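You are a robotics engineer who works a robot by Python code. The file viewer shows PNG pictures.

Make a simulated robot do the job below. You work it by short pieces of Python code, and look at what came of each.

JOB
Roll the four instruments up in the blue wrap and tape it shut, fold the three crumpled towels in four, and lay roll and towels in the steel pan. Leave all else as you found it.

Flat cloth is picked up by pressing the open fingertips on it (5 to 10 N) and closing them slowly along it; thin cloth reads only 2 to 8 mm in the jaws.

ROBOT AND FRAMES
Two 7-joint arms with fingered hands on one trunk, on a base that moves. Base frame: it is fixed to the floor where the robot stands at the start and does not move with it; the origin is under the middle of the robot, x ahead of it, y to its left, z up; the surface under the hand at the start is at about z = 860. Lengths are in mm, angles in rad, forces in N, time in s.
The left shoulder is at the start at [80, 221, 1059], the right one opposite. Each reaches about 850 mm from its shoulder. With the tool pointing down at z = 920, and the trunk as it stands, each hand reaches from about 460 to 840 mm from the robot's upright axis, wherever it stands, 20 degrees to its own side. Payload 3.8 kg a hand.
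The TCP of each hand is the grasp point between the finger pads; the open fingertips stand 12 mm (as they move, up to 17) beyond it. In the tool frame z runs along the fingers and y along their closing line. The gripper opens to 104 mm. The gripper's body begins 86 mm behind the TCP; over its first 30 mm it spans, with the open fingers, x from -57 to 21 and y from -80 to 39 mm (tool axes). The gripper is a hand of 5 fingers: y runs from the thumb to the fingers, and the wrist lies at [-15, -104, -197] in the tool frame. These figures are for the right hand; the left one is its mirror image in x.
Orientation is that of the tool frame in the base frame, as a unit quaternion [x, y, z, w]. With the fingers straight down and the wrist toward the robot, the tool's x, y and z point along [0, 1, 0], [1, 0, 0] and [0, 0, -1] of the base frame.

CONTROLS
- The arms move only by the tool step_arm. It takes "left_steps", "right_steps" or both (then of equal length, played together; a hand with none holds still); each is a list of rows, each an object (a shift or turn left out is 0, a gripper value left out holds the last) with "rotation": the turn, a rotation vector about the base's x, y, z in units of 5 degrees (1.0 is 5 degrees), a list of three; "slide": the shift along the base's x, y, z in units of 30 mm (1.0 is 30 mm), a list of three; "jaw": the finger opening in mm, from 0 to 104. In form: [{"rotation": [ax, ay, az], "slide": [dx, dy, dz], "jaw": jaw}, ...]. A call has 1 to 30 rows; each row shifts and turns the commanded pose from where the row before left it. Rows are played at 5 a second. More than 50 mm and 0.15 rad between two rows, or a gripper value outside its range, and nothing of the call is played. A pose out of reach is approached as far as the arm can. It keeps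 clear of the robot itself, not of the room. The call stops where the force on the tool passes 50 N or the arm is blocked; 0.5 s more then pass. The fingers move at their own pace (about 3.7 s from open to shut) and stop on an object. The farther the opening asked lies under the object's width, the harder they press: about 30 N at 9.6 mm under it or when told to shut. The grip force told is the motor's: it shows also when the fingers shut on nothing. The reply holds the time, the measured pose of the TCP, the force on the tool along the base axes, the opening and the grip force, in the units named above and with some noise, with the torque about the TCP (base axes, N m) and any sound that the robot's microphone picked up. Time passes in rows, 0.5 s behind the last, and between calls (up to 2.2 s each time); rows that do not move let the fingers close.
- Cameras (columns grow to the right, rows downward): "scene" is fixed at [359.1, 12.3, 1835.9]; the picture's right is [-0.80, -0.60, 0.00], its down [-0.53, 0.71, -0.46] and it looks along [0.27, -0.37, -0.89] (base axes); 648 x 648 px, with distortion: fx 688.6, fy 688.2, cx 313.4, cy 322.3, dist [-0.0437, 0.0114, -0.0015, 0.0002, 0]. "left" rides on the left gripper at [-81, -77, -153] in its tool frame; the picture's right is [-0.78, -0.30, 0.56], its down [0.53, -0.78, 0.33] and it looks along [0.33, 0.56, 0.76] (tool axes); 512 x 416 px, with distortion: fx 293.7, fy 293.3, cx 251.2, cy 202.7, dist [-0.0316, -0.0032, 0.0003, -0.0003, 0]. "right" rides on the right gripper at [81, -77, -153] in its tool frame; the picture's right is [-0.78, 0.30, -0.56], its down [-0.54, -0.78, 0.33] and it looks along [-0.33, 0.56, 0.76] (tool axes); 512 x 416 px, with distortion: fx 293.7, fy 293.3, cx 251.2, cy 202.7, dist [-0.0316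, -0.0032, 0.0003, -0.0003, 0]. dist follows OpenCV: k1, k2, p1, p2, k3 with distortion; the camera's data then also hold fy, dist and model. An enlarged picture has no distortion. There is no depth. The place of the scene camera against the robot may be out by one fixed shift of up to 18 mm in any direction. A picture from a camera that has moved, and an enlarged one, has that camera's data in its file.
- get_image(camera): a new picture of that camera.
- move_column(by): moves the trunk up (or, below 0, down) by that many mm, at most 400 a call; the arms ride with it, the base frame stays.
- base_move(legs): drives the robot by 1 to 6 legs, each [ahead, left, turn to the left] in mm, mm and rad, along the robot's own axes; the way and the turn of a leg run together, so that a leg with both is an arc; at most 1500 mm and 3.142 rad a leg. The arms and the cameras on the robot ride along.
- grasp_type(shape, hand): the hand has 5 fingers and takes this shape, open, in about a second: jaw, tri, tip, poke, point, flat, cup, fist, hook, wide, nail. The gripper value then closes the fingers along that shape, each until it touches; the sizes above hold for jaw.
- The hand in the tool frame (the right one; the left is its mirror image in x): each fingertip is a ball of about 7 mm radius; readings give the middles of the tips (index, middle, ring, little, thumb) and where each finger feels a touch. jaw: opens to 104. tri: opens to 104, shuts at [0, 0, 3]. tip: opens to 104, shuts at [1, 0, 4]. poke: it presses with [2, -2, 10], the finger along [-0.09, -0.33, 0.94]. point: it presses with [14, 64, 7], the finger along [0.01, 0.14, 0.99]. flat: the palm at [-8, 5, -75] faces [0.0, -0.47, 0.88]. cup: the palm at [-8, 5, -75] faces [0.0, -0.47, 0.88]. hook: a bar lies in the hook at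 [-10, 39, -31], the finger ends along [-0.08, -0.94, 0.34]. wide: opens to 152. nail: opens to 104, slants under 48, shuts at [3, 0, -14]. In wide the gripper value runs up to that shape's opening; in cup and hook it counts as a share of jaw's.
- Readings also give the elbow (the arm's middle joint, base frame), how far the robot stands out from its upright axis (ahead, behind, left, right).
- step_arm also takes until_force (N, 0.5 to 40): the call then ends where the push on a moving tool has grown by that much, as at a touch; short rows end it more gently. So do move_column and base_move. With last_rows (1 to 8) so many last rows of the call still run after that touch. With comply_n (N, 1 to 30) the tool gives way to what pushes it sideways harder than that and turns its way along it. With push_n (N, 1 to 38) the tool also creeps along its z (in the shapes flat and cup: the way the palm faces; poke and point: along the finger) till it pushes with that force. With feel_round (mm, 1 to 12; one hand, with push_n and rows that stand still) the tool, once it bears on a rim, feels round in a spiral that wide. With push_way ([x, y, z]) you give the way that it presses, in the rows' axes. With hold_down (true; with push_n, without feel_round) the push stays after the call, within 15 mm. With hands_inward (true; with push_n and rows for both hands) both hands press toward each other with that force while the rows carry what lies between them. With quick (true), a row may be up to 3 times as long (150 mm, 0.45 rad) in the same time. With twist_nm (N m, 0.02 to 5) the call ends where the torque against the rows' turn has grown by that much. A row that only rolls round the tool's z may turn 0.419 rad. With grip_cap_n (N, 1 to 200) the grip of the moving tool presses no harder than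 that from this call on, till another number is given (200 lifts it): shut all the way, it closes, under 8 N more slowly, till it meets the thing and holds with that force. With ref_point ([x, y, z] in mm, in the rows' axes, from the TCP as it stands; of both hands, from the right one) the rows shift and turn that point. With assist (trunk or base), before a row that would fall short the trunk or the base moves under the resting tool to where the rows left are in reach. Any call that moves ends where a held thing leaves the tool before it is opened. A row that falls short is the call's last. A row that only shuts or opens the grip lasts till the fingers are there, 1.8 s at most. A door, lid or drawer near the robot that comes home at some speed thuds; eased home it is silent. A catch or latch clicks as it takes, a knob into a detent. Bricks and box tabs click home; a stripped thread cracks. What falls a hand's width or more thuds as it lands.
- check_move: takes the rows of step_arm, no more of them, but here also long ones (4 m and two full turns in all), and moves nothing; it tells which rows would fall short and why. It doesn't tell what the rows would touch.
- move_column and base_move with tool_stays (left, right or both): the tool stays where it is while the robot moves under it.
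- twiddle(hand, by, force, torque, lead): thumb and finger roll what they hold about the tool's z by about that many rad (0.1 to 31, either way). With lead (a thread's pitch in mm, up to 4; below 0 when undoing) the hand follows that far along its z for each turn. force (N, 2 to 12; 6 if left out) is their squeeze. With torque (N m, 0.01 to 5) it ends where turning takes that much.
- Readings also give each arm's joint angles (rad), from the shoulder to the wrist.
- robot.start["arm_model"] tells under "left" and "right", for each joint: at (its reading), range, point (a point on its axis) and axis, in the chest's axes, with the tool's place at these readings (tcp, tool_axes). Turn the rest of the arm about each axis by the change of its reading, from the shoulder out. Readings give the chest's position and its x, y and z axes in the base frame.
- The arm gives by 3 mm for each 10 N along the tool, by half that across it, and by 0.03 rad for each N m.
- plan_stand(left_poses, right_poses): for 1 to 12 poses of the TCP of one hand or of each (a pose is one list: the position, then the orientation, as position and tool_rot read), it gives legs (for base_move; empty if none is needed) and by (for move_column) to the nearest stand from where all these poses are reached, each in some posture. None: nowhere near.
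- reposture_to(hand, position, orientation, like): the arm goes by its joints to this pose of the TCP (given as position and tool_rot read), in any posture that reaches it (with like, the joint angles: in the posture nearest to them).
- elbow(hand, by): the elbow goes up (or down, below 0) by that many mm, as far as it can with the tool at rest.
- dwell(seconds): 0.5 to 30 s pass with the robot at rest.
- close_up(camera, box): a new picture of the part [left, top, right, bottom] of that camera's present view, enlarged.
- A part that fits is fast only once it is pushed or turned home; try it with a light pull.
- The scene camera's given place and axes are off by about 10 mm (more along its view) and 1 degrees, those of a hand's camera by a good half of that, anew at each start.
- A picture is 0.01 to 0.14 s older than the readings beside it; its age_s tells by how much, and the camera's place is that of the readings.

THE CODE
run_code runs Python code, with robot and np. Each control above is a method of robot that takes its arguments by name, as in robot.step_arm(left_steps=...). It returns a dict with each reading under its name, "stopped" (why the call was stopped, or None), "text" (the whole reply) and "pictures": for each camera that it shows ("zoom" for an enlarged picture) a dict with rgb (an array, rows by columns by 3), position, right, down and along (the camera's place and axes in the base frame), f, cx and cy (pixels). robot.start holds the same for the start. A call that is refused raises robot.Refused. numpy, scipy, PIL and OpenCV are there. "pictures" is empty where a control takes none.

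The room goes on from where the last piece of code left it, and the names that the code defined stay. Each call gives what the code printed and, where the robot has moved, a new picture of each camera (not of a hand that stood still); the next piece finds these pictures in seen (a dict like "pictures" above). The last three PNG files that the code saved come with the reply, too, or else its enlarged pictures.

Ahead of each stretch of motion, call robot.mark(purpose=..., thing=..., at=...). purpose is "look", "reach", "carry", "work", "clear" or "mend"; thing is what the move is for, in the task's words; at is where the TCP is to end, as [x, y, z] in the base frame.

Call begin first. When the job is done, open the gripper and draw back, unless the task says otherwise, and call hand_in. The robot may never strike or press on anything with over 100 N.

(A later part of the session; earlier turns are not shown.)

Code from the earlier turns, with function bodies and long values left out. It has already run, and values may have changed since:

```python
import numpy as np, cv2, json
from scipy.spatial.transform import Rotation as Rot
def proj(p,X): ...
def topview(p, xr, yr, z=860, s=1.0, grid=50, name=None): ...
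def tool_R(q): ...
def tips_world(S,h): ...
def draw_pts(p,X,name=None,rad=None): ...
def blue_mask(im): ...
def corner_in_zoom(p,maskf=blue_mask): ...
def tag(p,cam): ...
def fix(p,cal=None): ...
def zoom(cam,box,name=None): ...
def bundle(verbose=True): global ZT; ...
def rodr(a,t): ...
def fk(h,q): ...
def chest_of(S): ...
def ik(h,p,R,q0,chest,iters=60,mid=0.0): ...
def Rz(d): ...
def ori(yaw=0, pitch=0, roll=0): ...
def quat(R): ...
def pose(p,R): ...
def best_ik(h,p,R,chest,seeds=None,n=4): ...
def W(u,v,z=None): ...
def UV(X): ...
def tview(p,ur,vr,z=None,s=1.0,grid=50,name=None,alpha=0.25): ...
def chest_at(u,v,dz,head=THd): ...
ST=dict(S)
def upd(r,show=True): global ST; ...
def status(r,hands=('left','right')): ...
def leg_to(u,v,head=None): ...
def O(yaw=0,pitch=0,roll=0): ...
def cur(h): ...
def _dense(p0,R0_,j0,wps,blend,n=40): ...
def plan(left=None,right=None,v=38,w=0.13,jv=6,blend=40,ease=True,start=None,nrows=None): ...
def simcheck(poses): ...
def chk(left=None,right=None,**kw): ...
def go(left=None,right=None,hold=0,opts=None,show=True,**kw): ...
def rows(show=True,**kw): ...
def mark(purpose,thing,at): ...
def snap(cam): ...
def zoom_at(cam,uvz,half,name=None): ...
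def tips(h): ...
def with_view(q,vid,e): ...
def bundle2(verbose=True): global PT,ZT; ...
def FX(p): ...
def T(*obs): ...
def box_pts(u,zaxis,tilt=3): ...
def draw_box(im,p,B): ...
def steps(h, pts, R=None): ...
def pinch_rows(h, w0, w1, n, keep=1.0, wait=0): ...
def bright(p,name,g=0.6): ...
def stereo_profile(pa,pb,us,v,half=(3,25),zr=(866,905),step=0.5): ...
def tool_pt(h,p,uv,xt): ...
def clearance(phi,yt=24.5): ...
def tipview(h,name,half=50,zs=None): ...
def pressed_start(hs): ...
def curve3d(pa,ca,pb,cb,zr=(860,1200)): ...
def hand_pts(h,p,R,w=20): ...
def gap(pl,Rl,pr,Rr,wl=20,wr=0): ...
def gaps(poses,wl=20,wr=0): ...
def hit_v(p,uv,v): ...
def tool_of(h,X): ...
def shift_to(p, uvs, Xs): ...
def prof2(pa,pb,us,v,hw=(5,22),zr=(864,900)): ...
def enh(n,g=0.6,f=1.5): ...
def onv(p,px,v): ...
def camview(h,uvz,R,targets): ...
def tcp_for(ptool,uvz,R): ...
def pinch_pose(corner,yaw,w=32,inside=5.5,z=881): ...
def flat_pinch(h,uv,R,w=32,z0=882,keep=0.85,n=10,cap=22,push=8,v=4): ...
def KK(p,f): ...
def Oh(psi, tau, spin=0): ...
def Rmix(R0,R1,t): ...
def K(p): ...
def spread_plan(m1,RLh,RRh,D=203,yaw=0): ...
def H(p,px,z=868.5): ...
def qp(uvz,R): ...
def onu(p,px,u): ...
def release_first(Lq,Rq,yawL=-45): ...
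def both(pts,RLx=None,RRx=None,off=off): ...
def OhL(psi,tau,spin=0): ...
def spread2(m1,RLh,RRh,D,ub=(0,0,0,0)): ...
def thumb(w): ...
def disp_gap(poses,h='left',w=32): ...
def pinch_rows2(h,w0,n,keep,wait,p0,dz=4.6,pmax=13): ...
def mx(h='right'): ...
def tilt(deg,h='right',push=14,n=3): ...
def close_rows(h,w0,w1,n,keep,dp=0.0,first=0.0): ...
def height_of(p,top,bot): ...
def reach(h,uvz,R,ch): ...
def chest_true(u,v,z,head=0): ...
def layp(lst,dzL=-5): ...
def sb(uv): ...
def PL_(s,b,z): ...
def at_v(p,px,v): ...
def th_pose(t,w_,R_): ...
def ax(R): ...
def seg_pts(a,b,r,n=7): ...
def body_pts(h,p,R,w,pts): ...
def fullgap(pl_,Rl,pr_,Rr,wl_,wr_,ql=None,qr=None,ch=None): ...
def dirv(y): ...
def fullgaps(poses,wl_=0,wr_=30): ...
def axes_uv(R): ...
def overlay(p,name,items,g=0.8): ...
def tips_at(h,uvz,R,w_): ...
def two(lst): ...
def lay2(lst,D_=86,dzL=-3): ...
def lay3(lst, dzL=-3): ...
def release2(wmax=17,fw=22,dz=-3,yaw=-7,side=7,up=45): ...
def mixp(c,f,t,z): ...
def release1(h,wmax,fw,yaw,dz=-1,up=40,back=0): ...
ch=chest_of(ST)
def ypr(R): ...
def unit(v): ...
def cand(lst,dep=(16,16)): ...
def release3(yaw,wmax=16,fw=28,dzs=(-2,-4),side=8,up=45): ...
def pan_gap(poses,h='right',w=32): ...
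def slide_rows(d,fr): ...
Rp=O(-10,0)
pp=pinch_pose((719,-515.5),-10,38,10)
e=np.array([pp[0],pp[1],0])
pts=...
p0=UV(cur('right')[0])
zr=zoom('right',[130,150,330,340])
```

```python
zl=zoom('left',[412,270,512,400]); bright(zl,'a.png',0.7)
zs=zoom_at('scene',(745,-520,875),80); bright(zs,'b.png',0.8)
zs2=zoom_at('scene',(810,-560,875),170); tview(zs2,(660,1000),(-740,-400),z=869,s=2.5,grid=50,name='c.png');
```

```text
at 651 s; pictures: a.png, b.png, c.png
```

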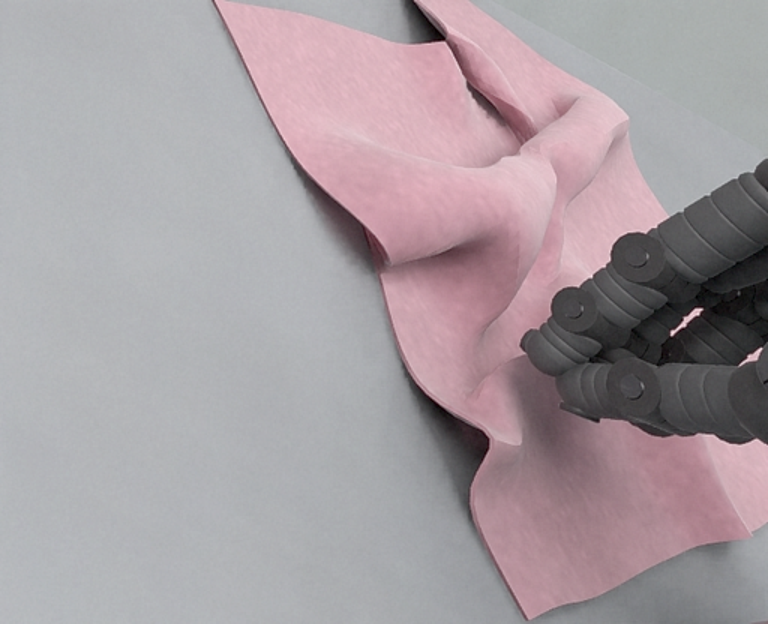

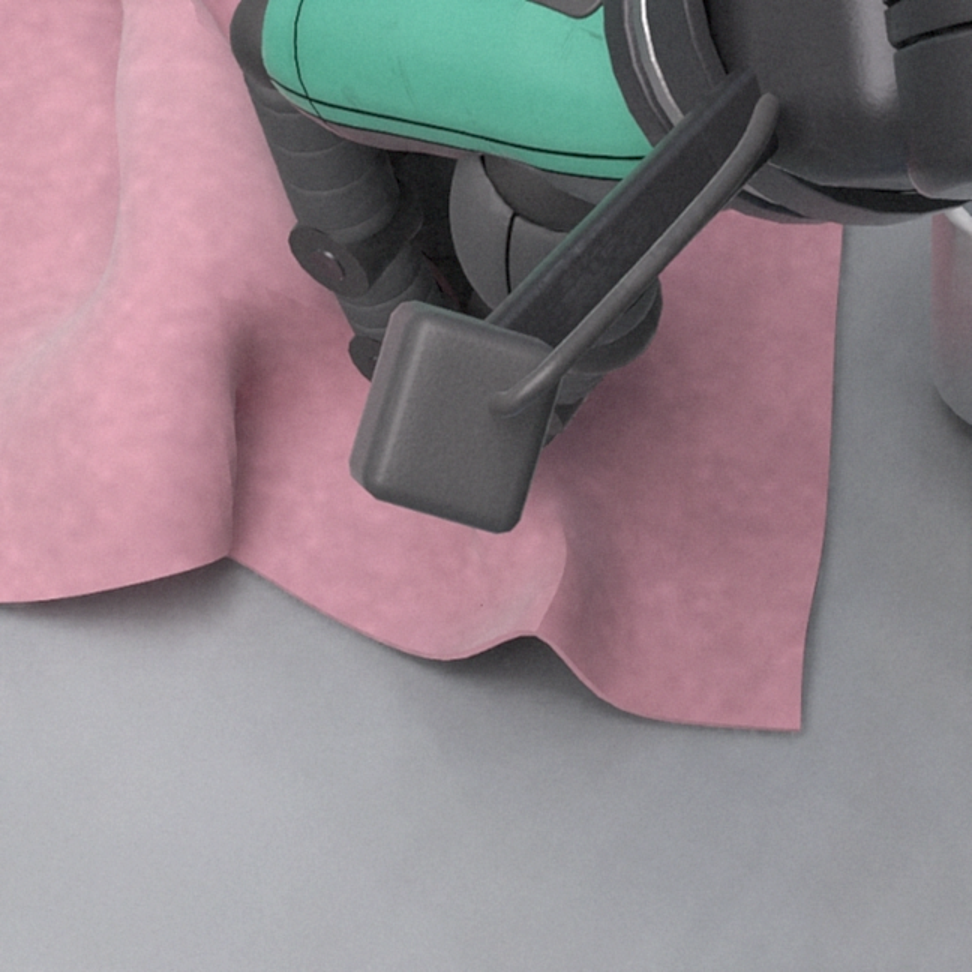

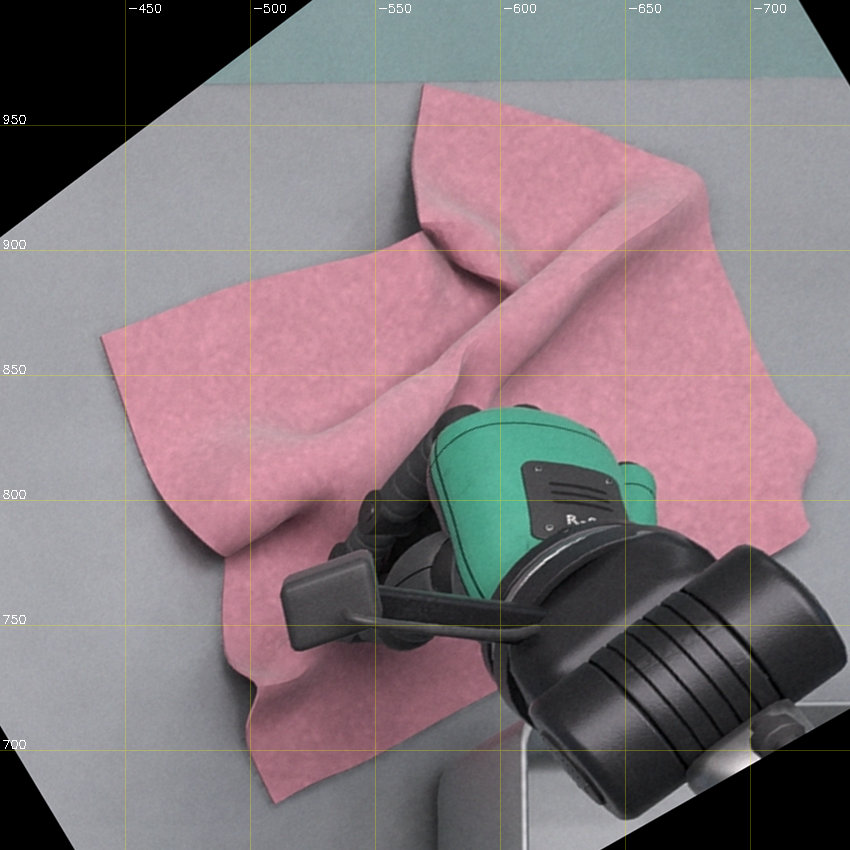

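```python
print('top L+S',T((zl,K((488,435))),(zs,K((537,635)))),'R+S',T((zr,K((203,445))),(zs,K((537,635)))),'L+R',T((zl,K((488,435))),(zr,K((203,445)))))
print('tip',T((zl,K((529,618))),(zs,K((800,728)))))
edgeS=[K(p) for p in [(230,557),(320,612),(400,652),(445,659),(490,646),(537,635),(570,665),(610,703),(660,719),(800,728)]]
print(curve3d(zl,[K(p) for p in [(385,290),(400,350),(425,392),(455,415),(487,433),(484,462),(472,490),(478,525),(500,570)]],zs,edgeS,(855,910)))
for yw,pt in [(-55,45),(-45,45),(-65,45),(-35,45)]:
    R_=O(yw,pt); print(yw,pt,reach('right',tcp_for(thumb(30),(722,-510,874),R_),R_,ch))
```

```text
top L+S (array([ 721.2, -495.3,  883.4]), array([1.7, 1.7])) R+S (array([ 718.7, -491.9,  888.4]), array([1.8, 1.8])) L+R (array([ 720.7, -491.3,  885.8]), array([0.3, 0.3]))
tip (array([ 680.4, -510.6,  867.4]), array([1.5, 1.5]))
[[ 770.8 -489.   869.5    0.5]
 [ 750.8 -488.6  868.5    0.5]
 [ 736.7 -489.1  872.     1. ]
 [ 728.7 -490.9  878.     0.8]
 [ 721.7 -491.5  885.5    0.3]
 [ 717.3 -497.3  878.     0.1]
 [ 711.6 -498.9  870.5    0.7]
 [ 702.6 -499.4  868.5    0.5]
 [ 692.  -503.6  868.     1. ]]
-55 45 (0.41, 524)
-45 45 (0.5, 499)
-65 45 (0.34, 552)
-35 45 (0.82, 479)
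at 651 s; pictures: none, as the robot has not moved
```

```python
Rq=O(-58,44); mouth=np.array([722.5,-492.5,0]); din=dirv(-76)
pre=th_pose(mouth-din*24+[0,0,880],30,Rq)
wr=[((738,-505,918),O(-25,6),8),((728,-485,918),O(-50,26),22),(pre[0],Rq,30)]
out,poses=plan(None,wr,w=0.12,jv=5.5); print(fullgaps(poses,34,30),pan_gap(poses,'right',20)); chk(None,wr,w=0.12,jv=5.5)
```

```text
([272, 265, 251, 237, 221, 206, 193, 183, 163, 142, 128, 123], [0.23, 0.2]) [51, 49, 44, 40, 39, 38, 39, 40, 42, 46, 49, 50]
 sim right err 0.0 margin 0.14 q [ 1.01  0.41 -1.45  1.28 -0.26 -1.86  1.92] elbow [ 389. -540. 1073.]
 rows 11
every row is in reach
right fingertips at the last pose, as now bent (base frame): [[772.0, -416.0, 898.0], [758.0, -427.0, 898.0], [742.0, -435.0, 900.0], [726.0, -438.0, 910.0], [761.0, -415.0, 893.0]]
at 651 s; pictures: scene
```

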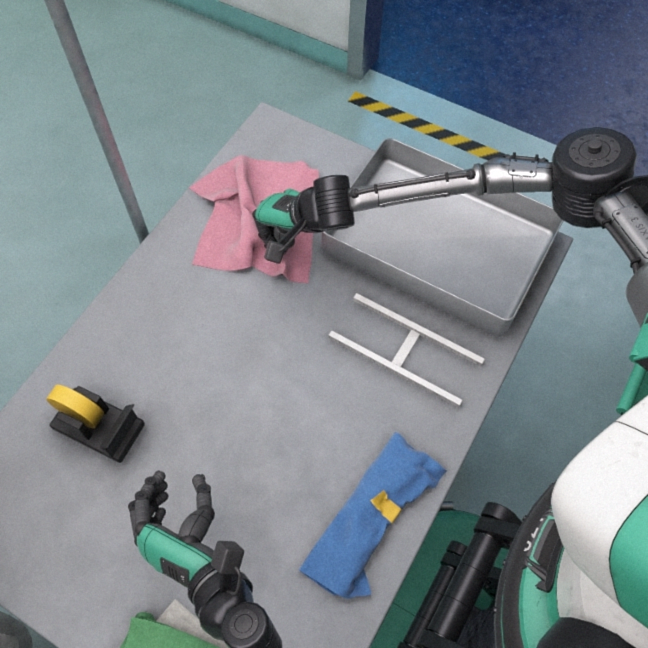

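```python
mark('mend','pink towel',pre[0])
r=go(right=wr,w=0.12,jv=5.5)
r=rows(right_steps=slide_rows((0,0,-12),[0.25,0.25,0.25,0.25]),until_force=2)
print(tips('right'),r.get('right_touch'))
zr=zoom('right',[130,200,310,346]); bright(zr,'a.png',0.7)
zl=zoom('left',[412,290,512,400]); bright(zl,'b.png',0.7)
```

```text
t 653.6 stopped: None
  right uvz [ 724.  -481.1  898.7] ypr [-58.1  44.    0.4] F [0.3, 0.9, 0.0] w 28.5 gf 0.1 q [ 1.22  0.4  -1.76  1.29  0.04 -1.88  2.1 ]
  extra {"right joints allow a turn about the tool's z of": [1.222, -4.189]}
t 655.3 stopped: stopped in row 4 (right hand): the force on the tool changed by as much as was asked; the commanded pose now lies on the row's line, as far along as the tool got
  right uvz [ 724.2 -480.4  887.3] ypr [-58.   43.8   0.4] F [0.1, 1.0, 0.7] w 29.6 gf 0.0 q [ 1.21  0.38 -1.79  1.25  0.06 -1.86  2.13]
  extra {'right_touch': [None, None, None, None, [4.1, -25.3, 12.0]], "right joints allow a turn about the tool's z of": [1.222, -4.014], 'stopped in row 4 (right hand)': "the force on the tool changed by as much as was asked; the commanded pose now lies on the row's line, as far along as the tool got"}
[[ 738.3 -492.8  898.8]
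 [ 724.8 -502.4  899.5]
 [ 710.3 -510.   902.5]
 [ 693.5 -511.4  913.4]
 [ 716.8 -468.6  870. ]] [None, None, None, None, [4.1, -25.3, 12.0]]
at 655 s; pictures: scene, right, a.png, b.png
```

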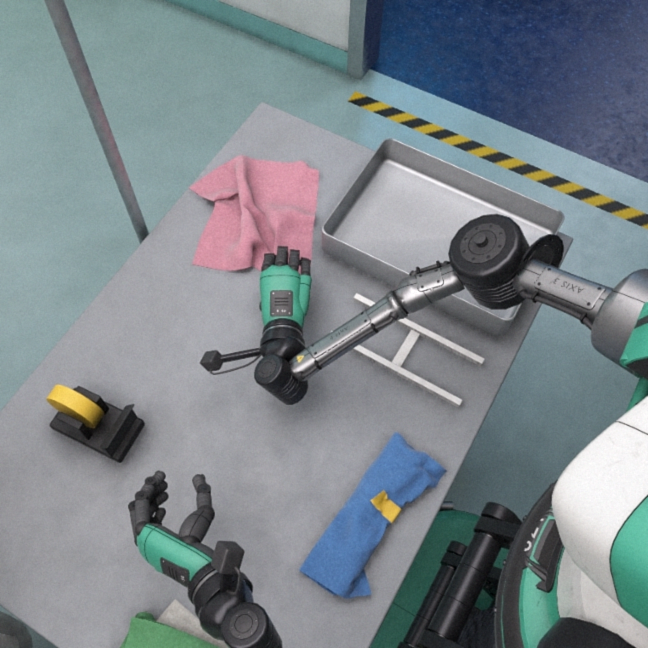

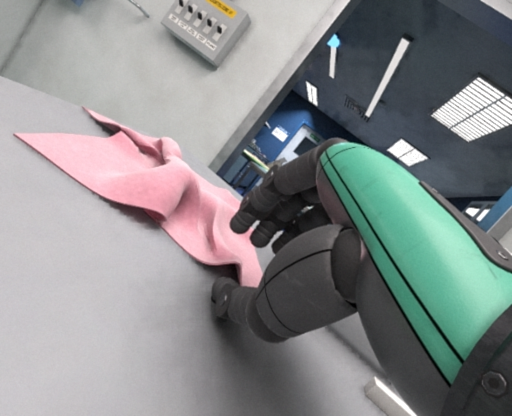

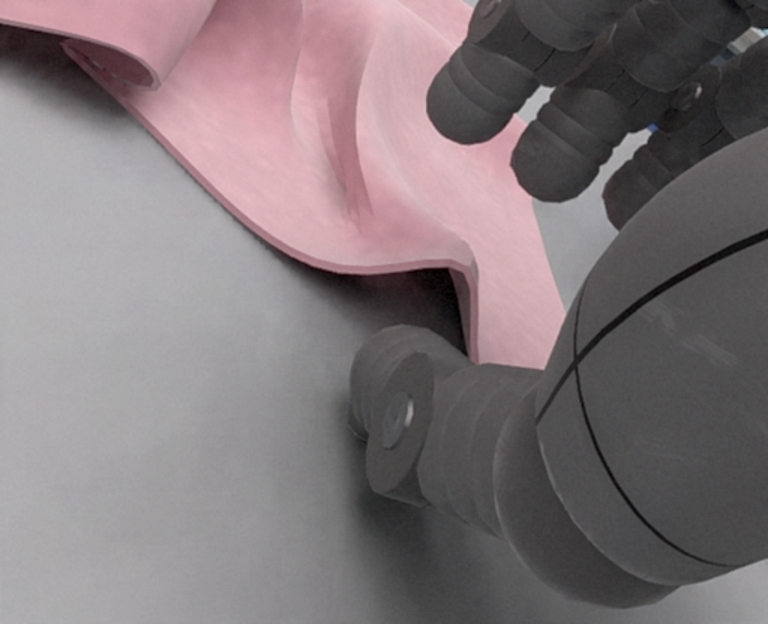

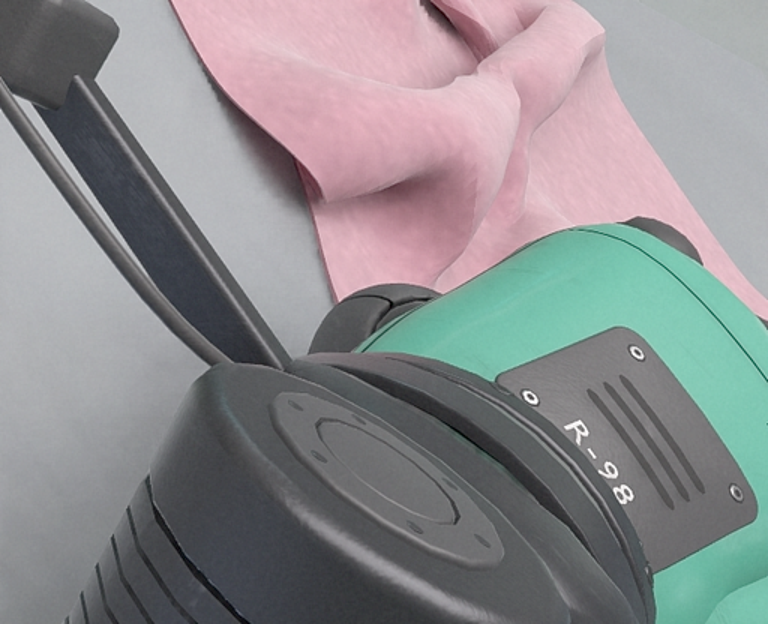

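```python
print('apex',[onv(zr,K((460,268)),v).round(1) for v in (-490,-494)],'left foot',H(zr,K((270,243)),863),H(zr,K((345,272)),868),'right wall',[onv(zr,K((473,355)),v).round(1) for v in (-496,-500)])
print((proj(fix(zr),W(*tips('right')[4]))*1.5).round(0))
overlay(zr,'a.png',[([(716.8,-468.6,870)],(255,0,0)),([(721+k*0.25,-492-k,870.5) for k in (0,7,14)],(0,255,0)),([(721,-492,z_) for z_ in (863,878,882)],(0,0,255))],0.7)
```

```text
apex [array([ 723.6, -490. ,  879.9]), array([ 724.1, -494. ,  878.4])] left foot [ 748.8 -486.3] [ 736.6 -486.6] right wall [array([ 714. , -496. ,  868.5]), array([ 714.2, -500. ,  866.8])]
[404. 386.]
at 655 s; pictures: a.png
```

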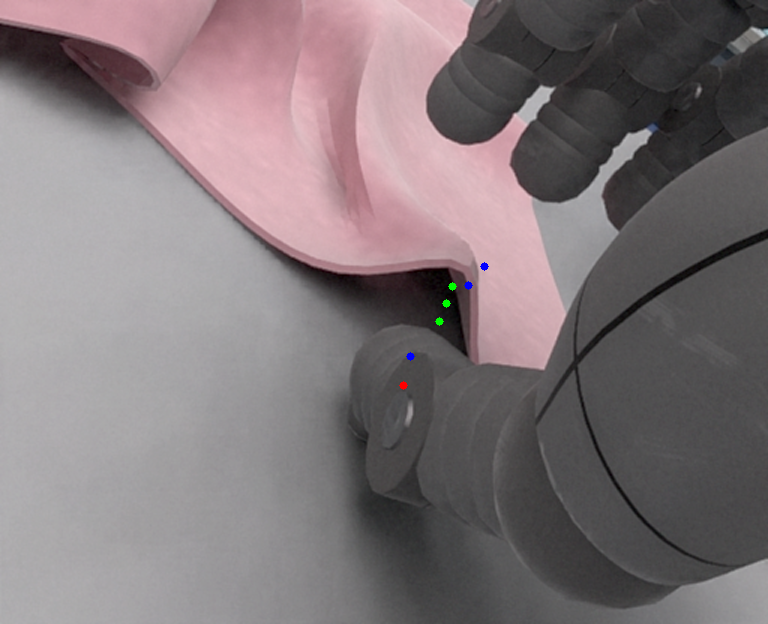

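```python
mark('reach','pink towel',(728,-508,885))
seq=[(719,-473,870.7),(722,-481,870.7),(724.5,-489,870.7),(726,-496,870.7),(727,-502,870.7),(727.5,-506,871.5),(727,-507,875)]
pts=[(th_pose(np.array(t,float),30,Rq)[0],None,Rq) for t in seq]
r=rows(right_steps=steps('right',pts))
zr=zoom('right',[130,200,310,346]); bright(zr,'a.png',0.6)
zs=zoom_at('scene',(725,-520,875),80); bright(zs,'b.png',0.8)
print(tips('right'))
```

```text
t 657.1 stopped: None
  right uvz [ 734.2 -518.7  893.3] ypr [-58.   43.9  -0.3] F [0.2, 0.9, 0.0] w 29.2 gf 0.0 q [ 1.22  0.46 -1.78  1.26  0.04 -1.81  2.1 ]
  extra {"right joints allow a turn about the tool's z of": [1.222, -2.269]}
[[ 748.3 -531.2  904.8]
 [ 734.7 -540.7  905.6]
 [ 720.1 -548.1  908.7]
 [ 703.4 -549.3  919.7]
 [ 726.1 -506.   875.4]]
at 657 s; pictures: scene, right, a.png, b.png
```

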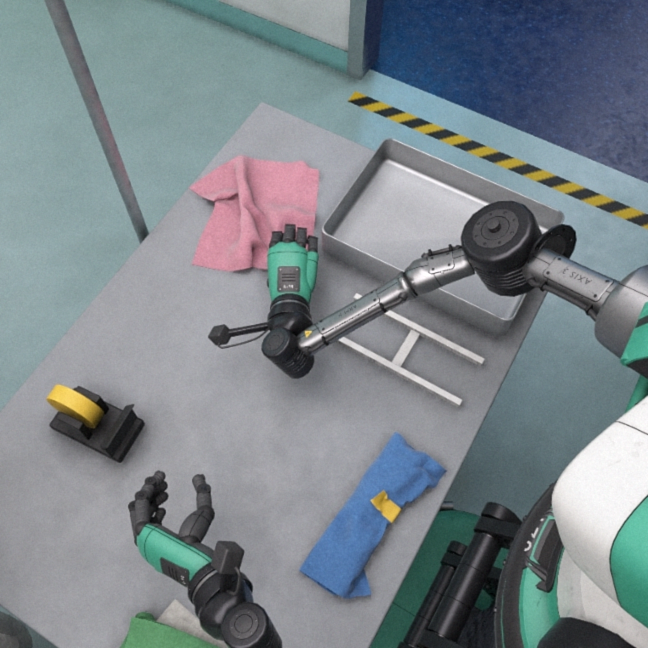

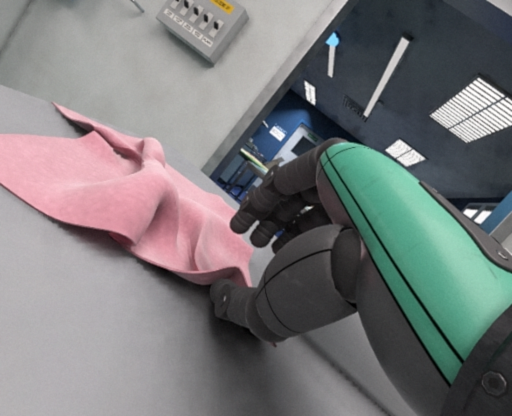

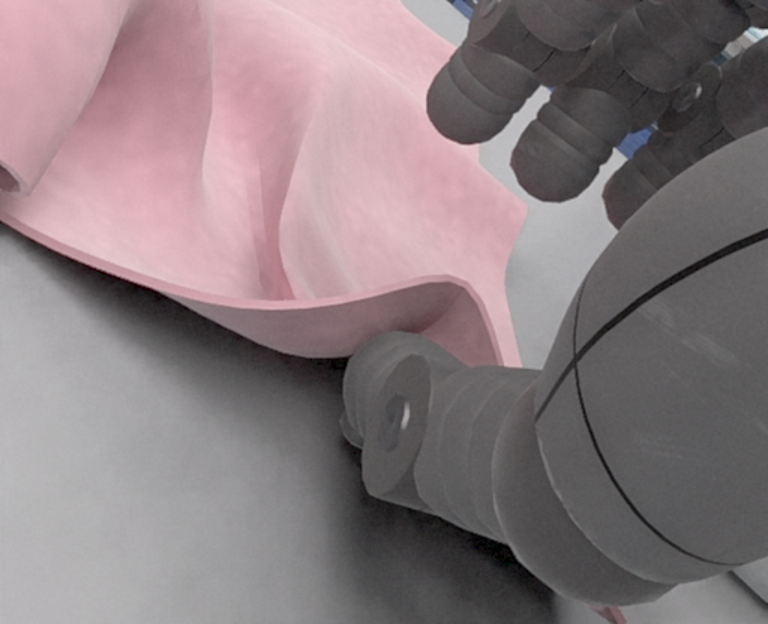

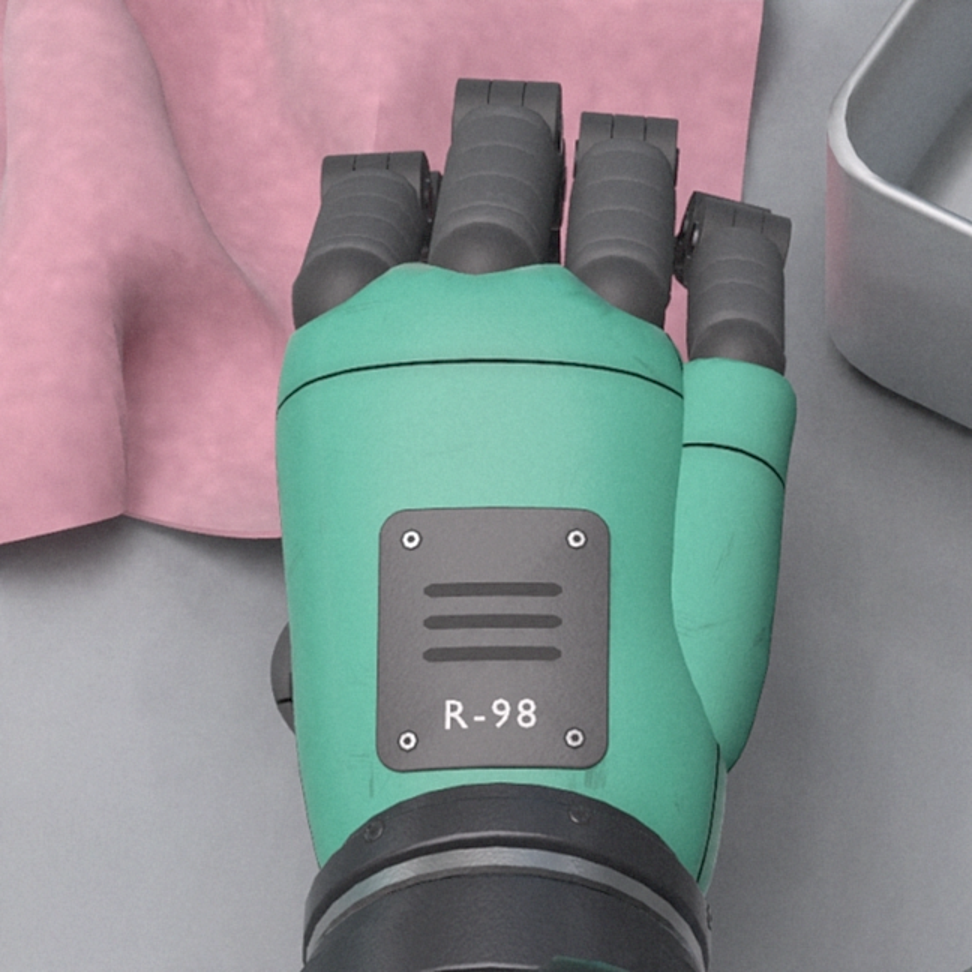

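```python
seq=[((723,-507,879),30),((717,-508,883),27),((714,-508.5,885),21),((714,-508.5,886),15),((714,-508.5,887),9),((714,-508.5,888),3),((714,-508.5,888),0)]
pts=[th_pose(np.array(t,float),w_,Rq) for t,w_ in seq]
print([pan_gap({'right':([W(*p)],[Rot.from_matrix(R_)])},'right',w_)[0] for p,w_,R_ in pts])
e=pts[-1][0]; pts+=[(e,None,Rq)]*3+[(e+[0,1,6],None,Rq),(e+[1,4,18],None,Rq),(e+[2,8,34],None,Rq)]
r=rows(right_steps=steps('right',pts),grip_cap_n=22)
zr=zoom('right',[100,170,340,365]); bright(zr,'a.png',0.6)
zs=zoom_at('scene',(725,-520,875),90); bright(zs,'b.png',0.8)
```

```text
[14, 12, 13, 17, 20, 24, 25]
t 660.7 stopped: None
  right uvz [ 717.9 -502.   928.8] ypr [-58.5  44.4   0.3] F [-0.1, 0.9, -0.2] w 0.0 gf 21.8 q [ 1.27  0.5  -1.77  1.42  0.05 -1.92  2.07]
  extra {"right joints allow a turn about the tool's z of": [1.047, -4.887]}
at 661 s; pictures: scene, right, a.png, b.png
```

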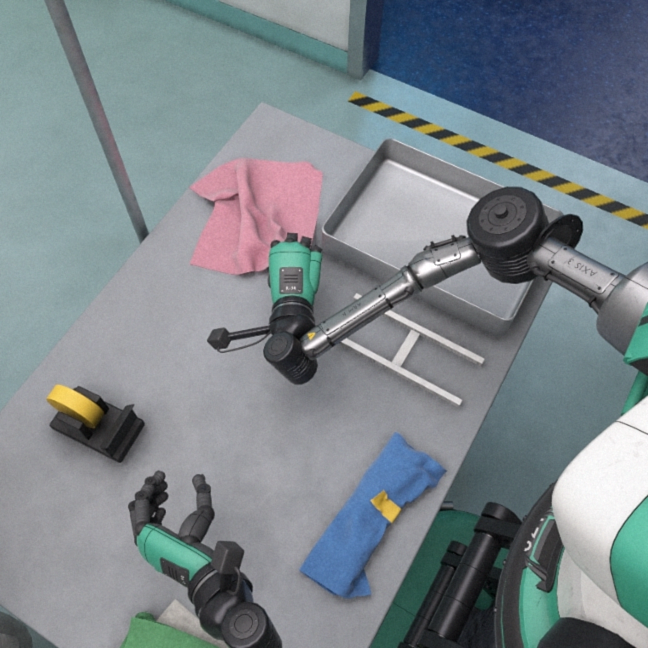

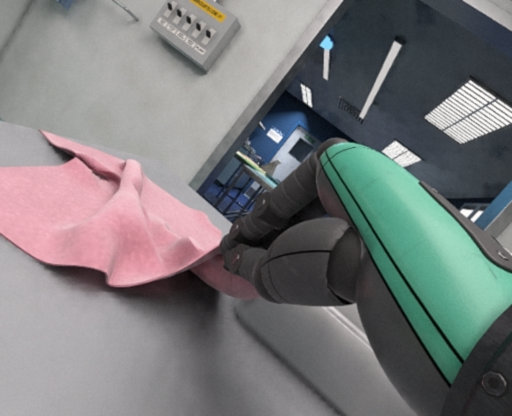

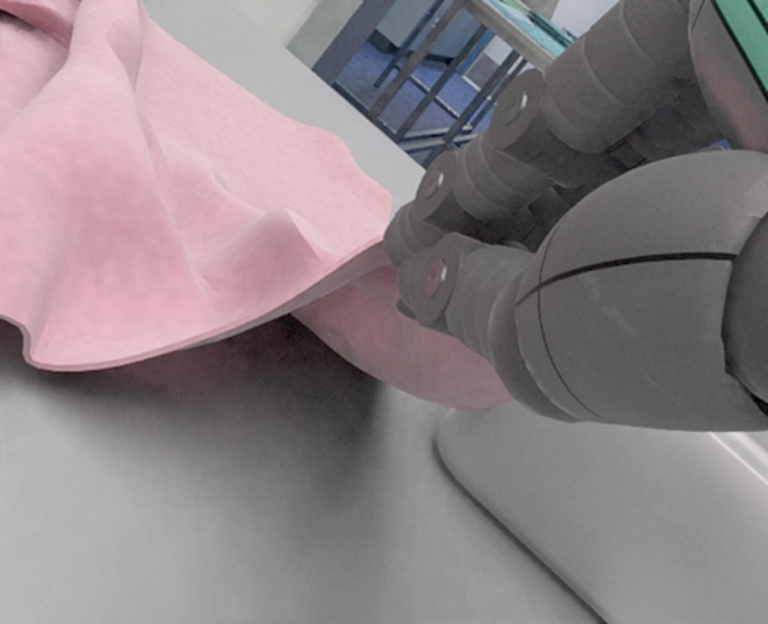

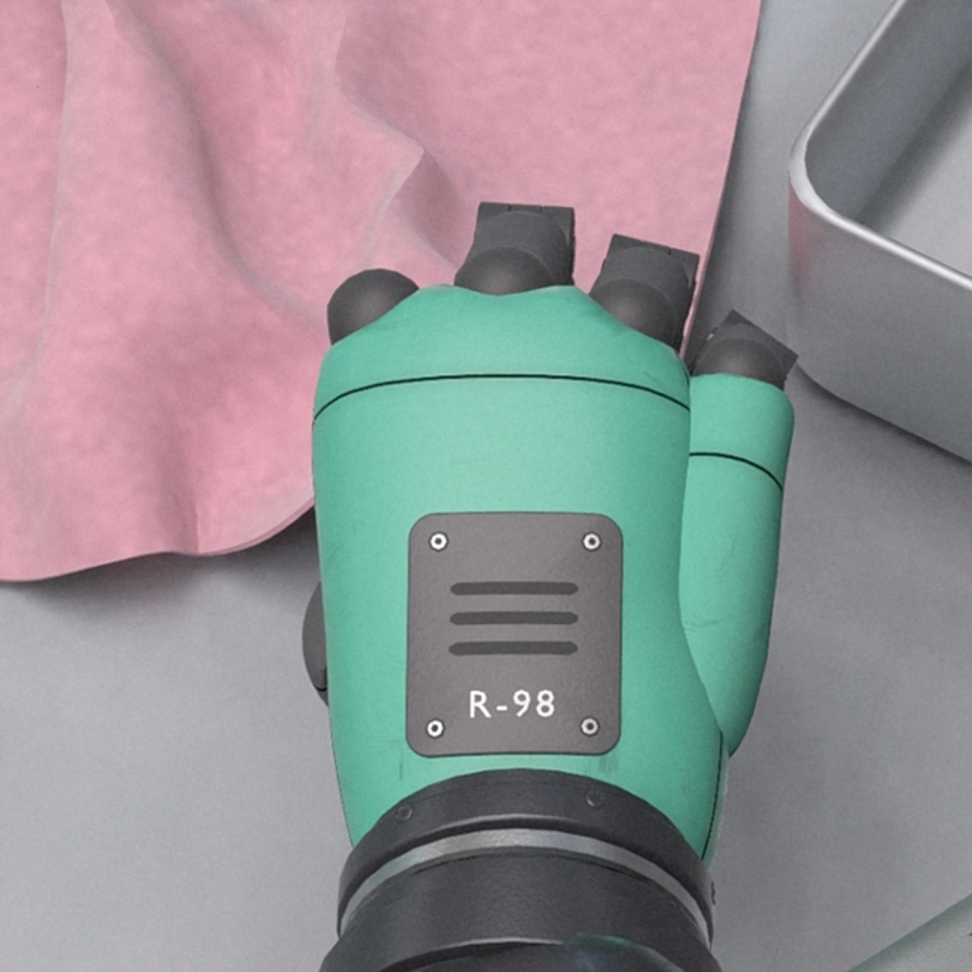

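```python
wr=[((728,-480,1005),O(-40,38,0),None),((715,-410,1105),O(-5,30,0),None),((675,-290,1168),O(28,24,0),None)]
out,poses=plan(None,wr,v=24,w=0.1); print(fullgaps(poses,34,0)); chk(None,wr,v=24,w=0.1)
mark('work','pink towel',wr[-1][0])
r=go(right=wr,v=24,w=0.1,hold=4)
```

```text
([140, 144, 156, 158, 162, 167, 174, 183, 194, 201, 201, 199, 196, 193, 192, 193, 194, 196], [0.23, 0.09])
 sim right err 0.0 margin 0.11 q [ 1.48  0.88 -1.19  2.02  0.93 -1.01  0.75] elbow [ 367. -659. 1214.]
 rows 17
every row is in reach
right fingertips at the last pose, as now bent (base frame): [[700.0, -222.0, 1165.0], [706.0, -238.0, 1165.0], [713.0, -254.0, 1168.0], [718.0, -268.0, 1180.0], [698.0, -231.0, 1165.0]]
t 665.1 stopped: None
  right uvz [ 674.8 -289.6 1168.1] ypr [28.  24.1 -0.2] F [-0.3, -0.3, -0.8] w 0.0 gf 21.6 q [ 1.83  0.92 -1.57  2.03  0.98 -0.84  0.9 ]
  extra {'left_mean force': [1.27, 0.65, -1.88], 'right_mean force': [-0.32, -0.19, -0.62], "right joints allow a turn about the tool's z of": [2.443, -3.316]}
at 665 s; pictures: scene, right
```

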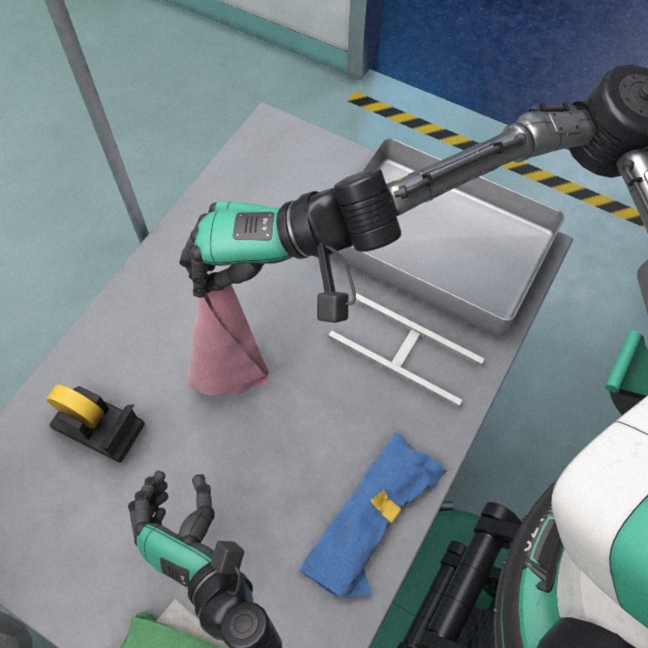

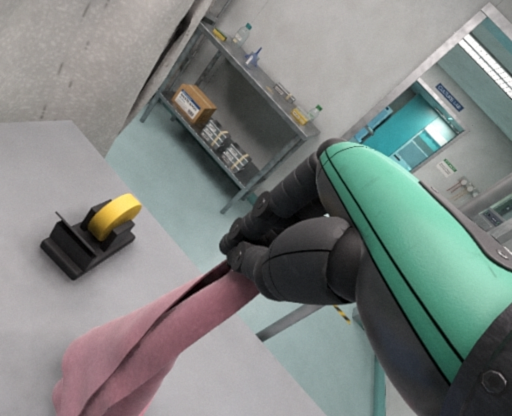

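```python
zs=zoom_at('scene',(680,-280,1000),170); bright(zs,'a.png',0.8)
pr=snap('right'); bright(pr,'b.png',0.8)
pl=snap('left'); bright(pl,'c.png',0.8)
```

```text
at 667 s; pictures: a.png, b.png, c.png
```

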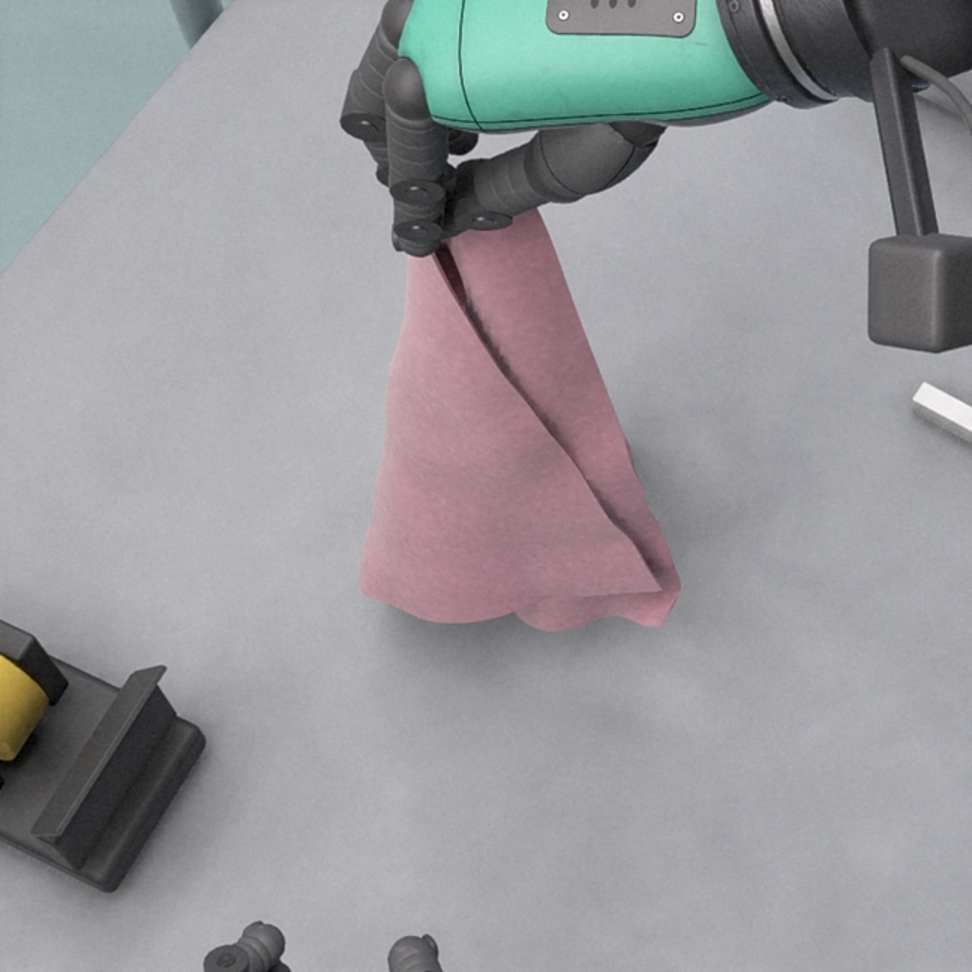

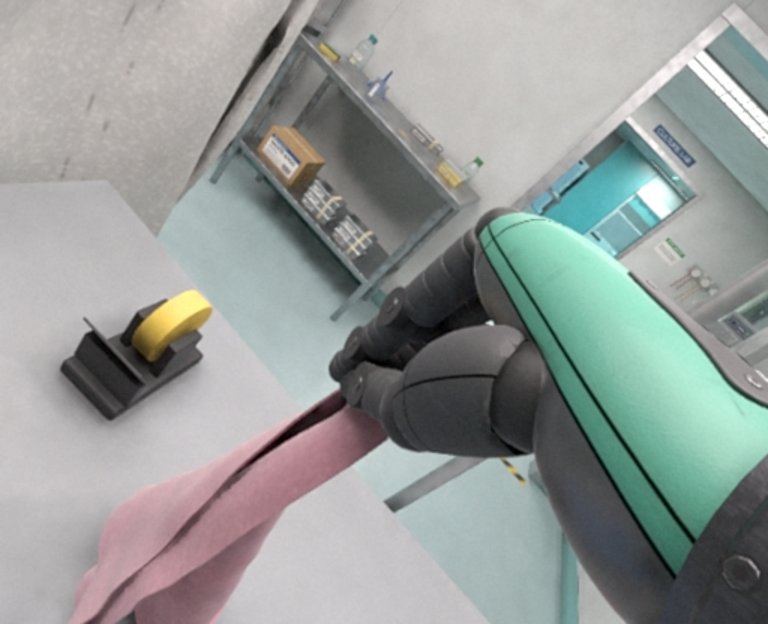

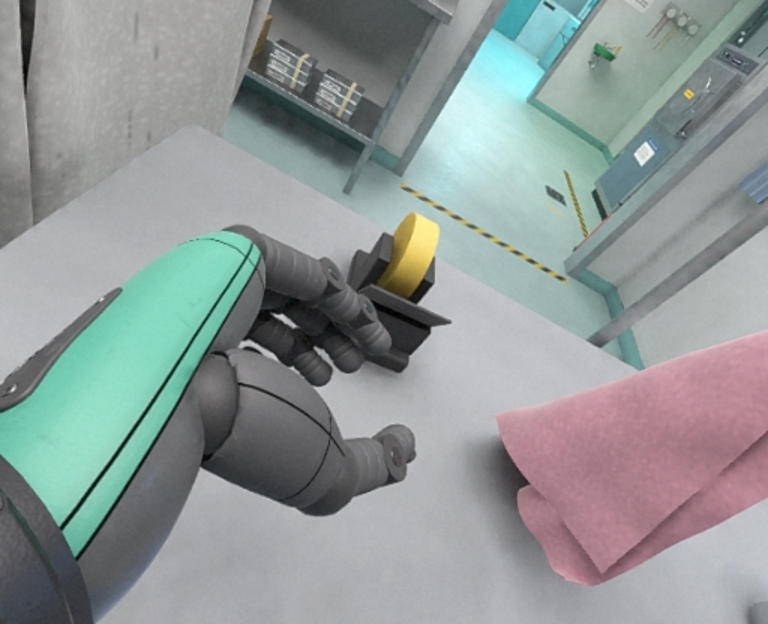

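```python
zl=zoom('left',[312,253,512,416]); bright(zl,'a.png',0.7)
zr=zoom('right',[20,270,200,416]); bright(zr,'b.png',0.7)
zs=zoom_at('scene',(655,-290,950),75); bright(zs,'c.png',0.7)
```

```text
at 667 s; pictures: a.png, b.png, c.png
```

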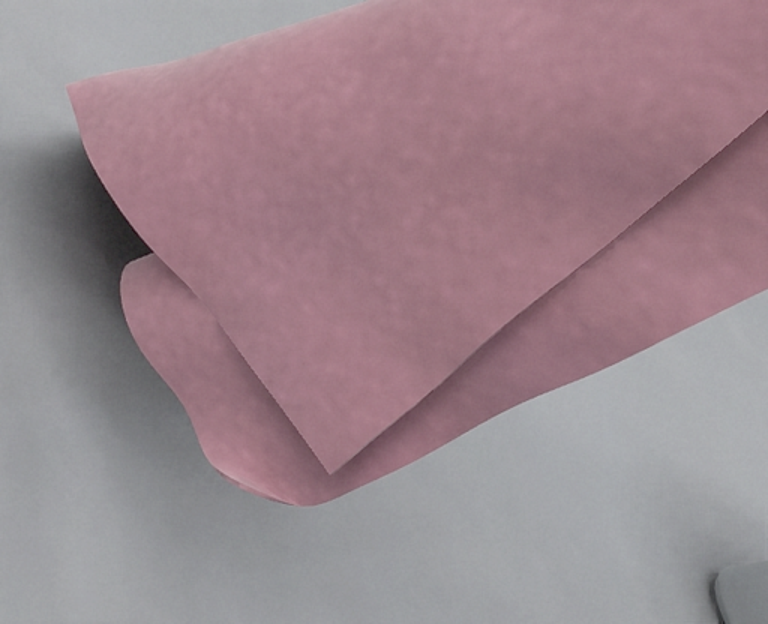

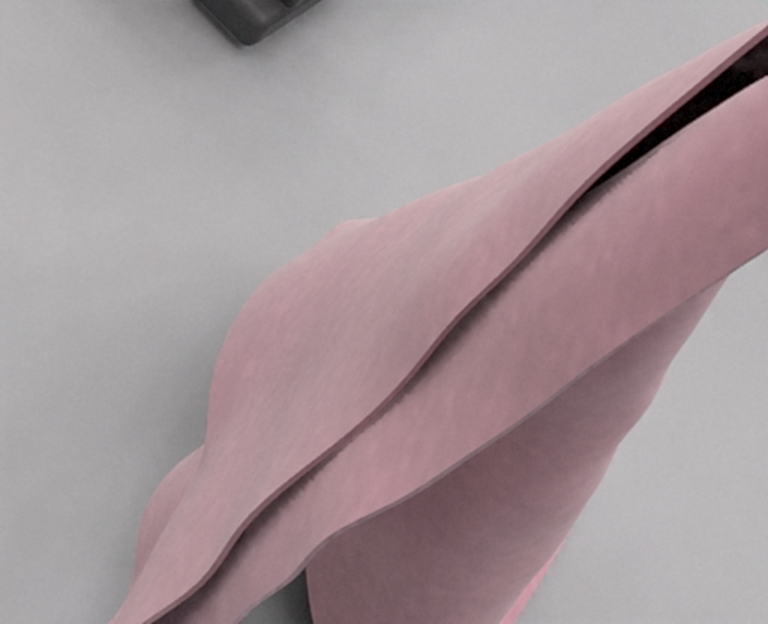

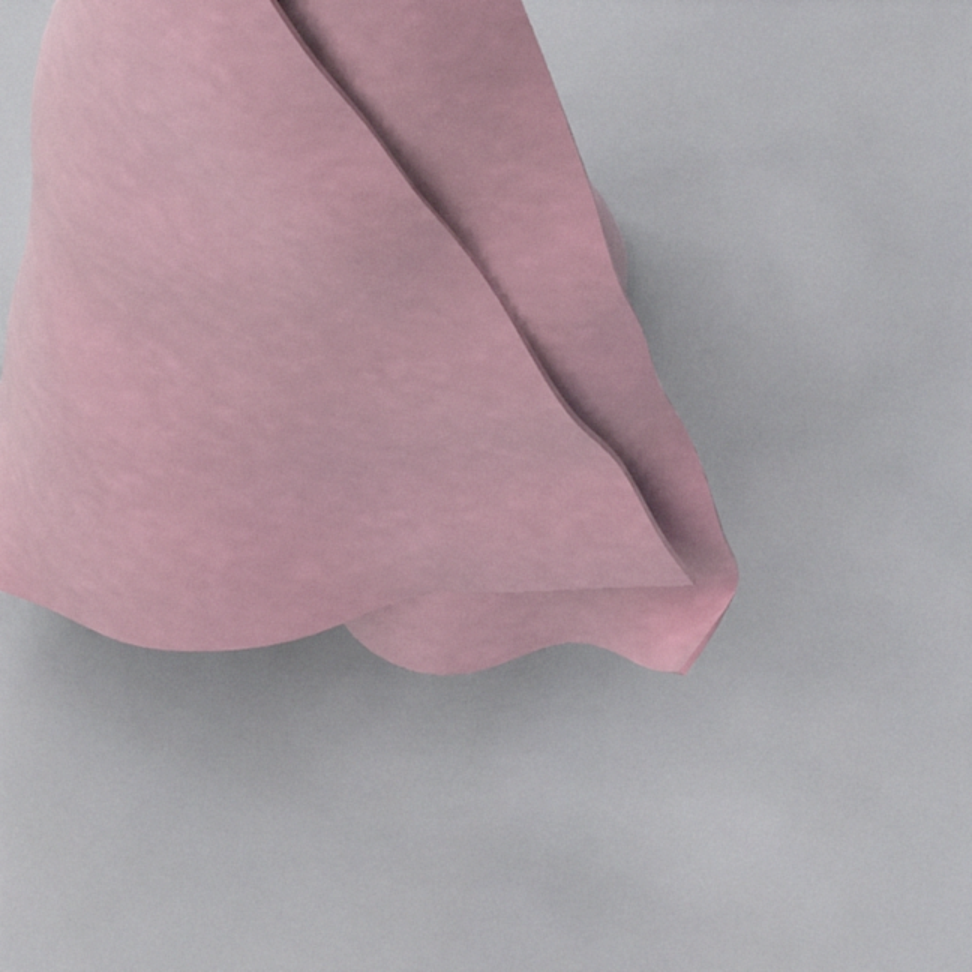

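```python
print('A',T((zl,K((331,474))),(zs,K((694,585)))))
print('D?',T((zl,K((300,505))),(zs,K((738,580)))),T((zl,K((215,470))),(zs,K((686,674)))))
zs0=zoom_at('scene',(680,-280,1000),170)
print('low-left',T((zl,K((67,87))),(zs0,K((362,587)))))
print('A edge',curve3d(zl,[K(p) for p in [(420,402),(510,322),(600,247),(700,165)]],zs,[K(p) for p in [(694,585),(610,455),(560,395),(480,270),(400,170),(275,0)]],(860,1170)))
print('A bottom',curve3d(zl,[K(p) for p in [(280,405),(220,322),(160,255),(105,185),(80,130)]],zs,[K(p) for p in [(694,585),(560,590),(440,592),(345,622),(270,645),(190,651),(110,637),(0,592)]],(860,1170)))
```

```text
A (array([ 619.2, -292.3,  950.7]), array([1.2, 1.2]))
D? (array([ 619.9, -303. ,  930. ]), array([1.3, 1.3])) (array([ 623.4, -288.5,  917.9]), array([3.3, 3.3]))
low-left (array([ 730.1, -247.5,  912.1]), array([0.6, 0.6]))
A edge [[ 630.7 -294.4  977.     0.6]
 [ 639.2 -292.3 1005.     0.8]
 [ 647.7 -293.2 1028.5    1.2]
 [ 653.9 -290.6 1054.     1.7]]
A bottom [[ 634.4 -284.3  946.     0.5]
 [ 654.2 -275.4  938.5    0.1]
 [ 669.2 -261.5  933.5    0.7]
 [ 688.6 -249.3  926.5    0.4]
 [ 709.2 -245.9  920.     0.7]]
at 667 s; pictures: 1373_zoom.png
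```

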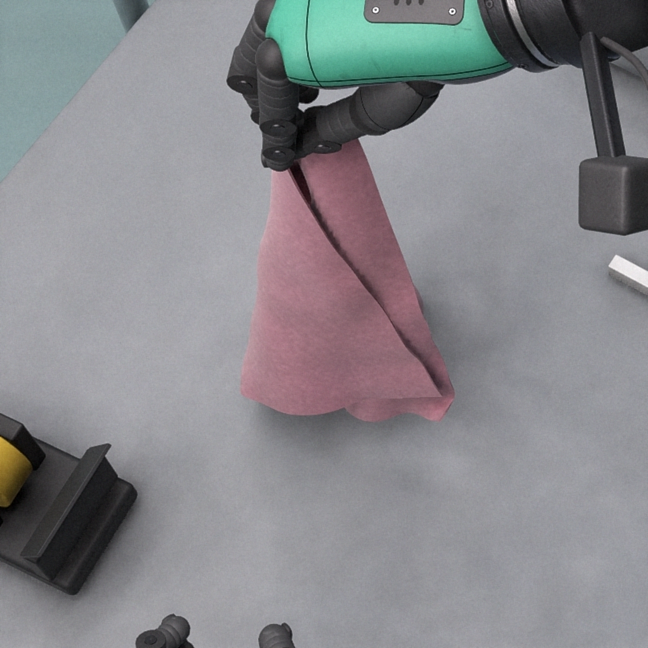

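```python
for pos,o_ in [((672,-300,1165),(-20,-5,-10)),((672,-310,1165),(-15,-10,-15)),((672,-320,1160),(-25,-8,-15))]:
    wr=[(pos,O(*o_),None)]; out,poses=plan(None,wr,w=0.09); g,m=fullgaps(poses,34,0)
    print(pos,o_,min(g),m,robot.check_move(**out)['text'].split('\n')[0][:200])
```

```text
(672, -300, 1165) (-20, -5, -10) 169 [0.23, 0.34] every row is in reach
(672, -310, 1165) (-15, -10, -15) 173 [0.23, 0.33] every row is in reach
(672, -320, 1160) (-25, -8, -15) 171 [0.23, 0.29] every row is in reach
at 667 s; pictures: scene
```

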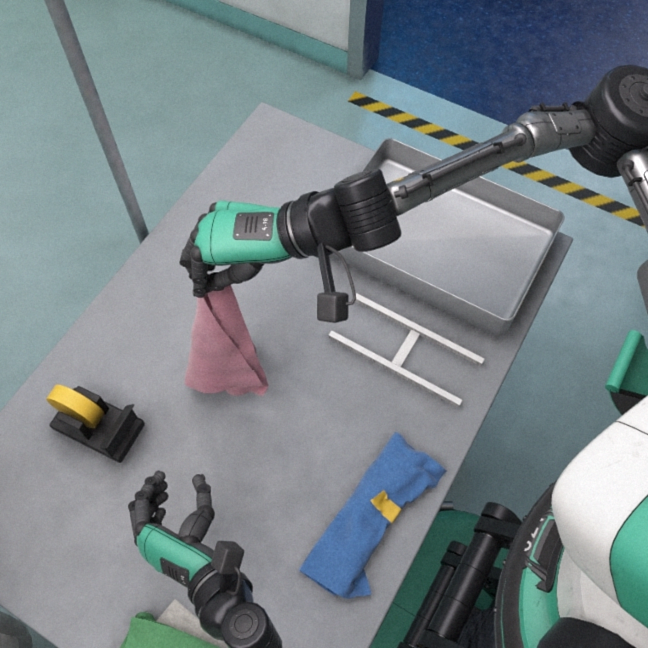

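```python
wr=[((672,-295,1192),O(10,8,-4),None),((672,-296,1195),O(-20,-8,-12),None)]
out,poses=plan(None,wr,w=0.09); t_=robot.check_move(**out)['text'].split('\n')[0]; print(t_)
if t_.startswith('every'): r=go(right=wr,w=0.085,hold=5)
```

```text
every row is in reach
t 670.6 stopped: None
  right uvz [ 672.  -295.6 1194.9] ypr [-19.8  -8.1 -11.8] F [-0.1, 0.4, 0.1] w 0.0 gf 21.7 q [ 2.04  0.31 -1.63  1.34  1.39 -1.77  1.22]
  extra {'left_mean force': [1.31, 0.82, -1.89], 'right_mean force': [-0.15, 0.39, 0.03], "right joints allow a turn about the tool's z of": [1.047, -2.094]}
at 671 s; pictures: scene, right
```

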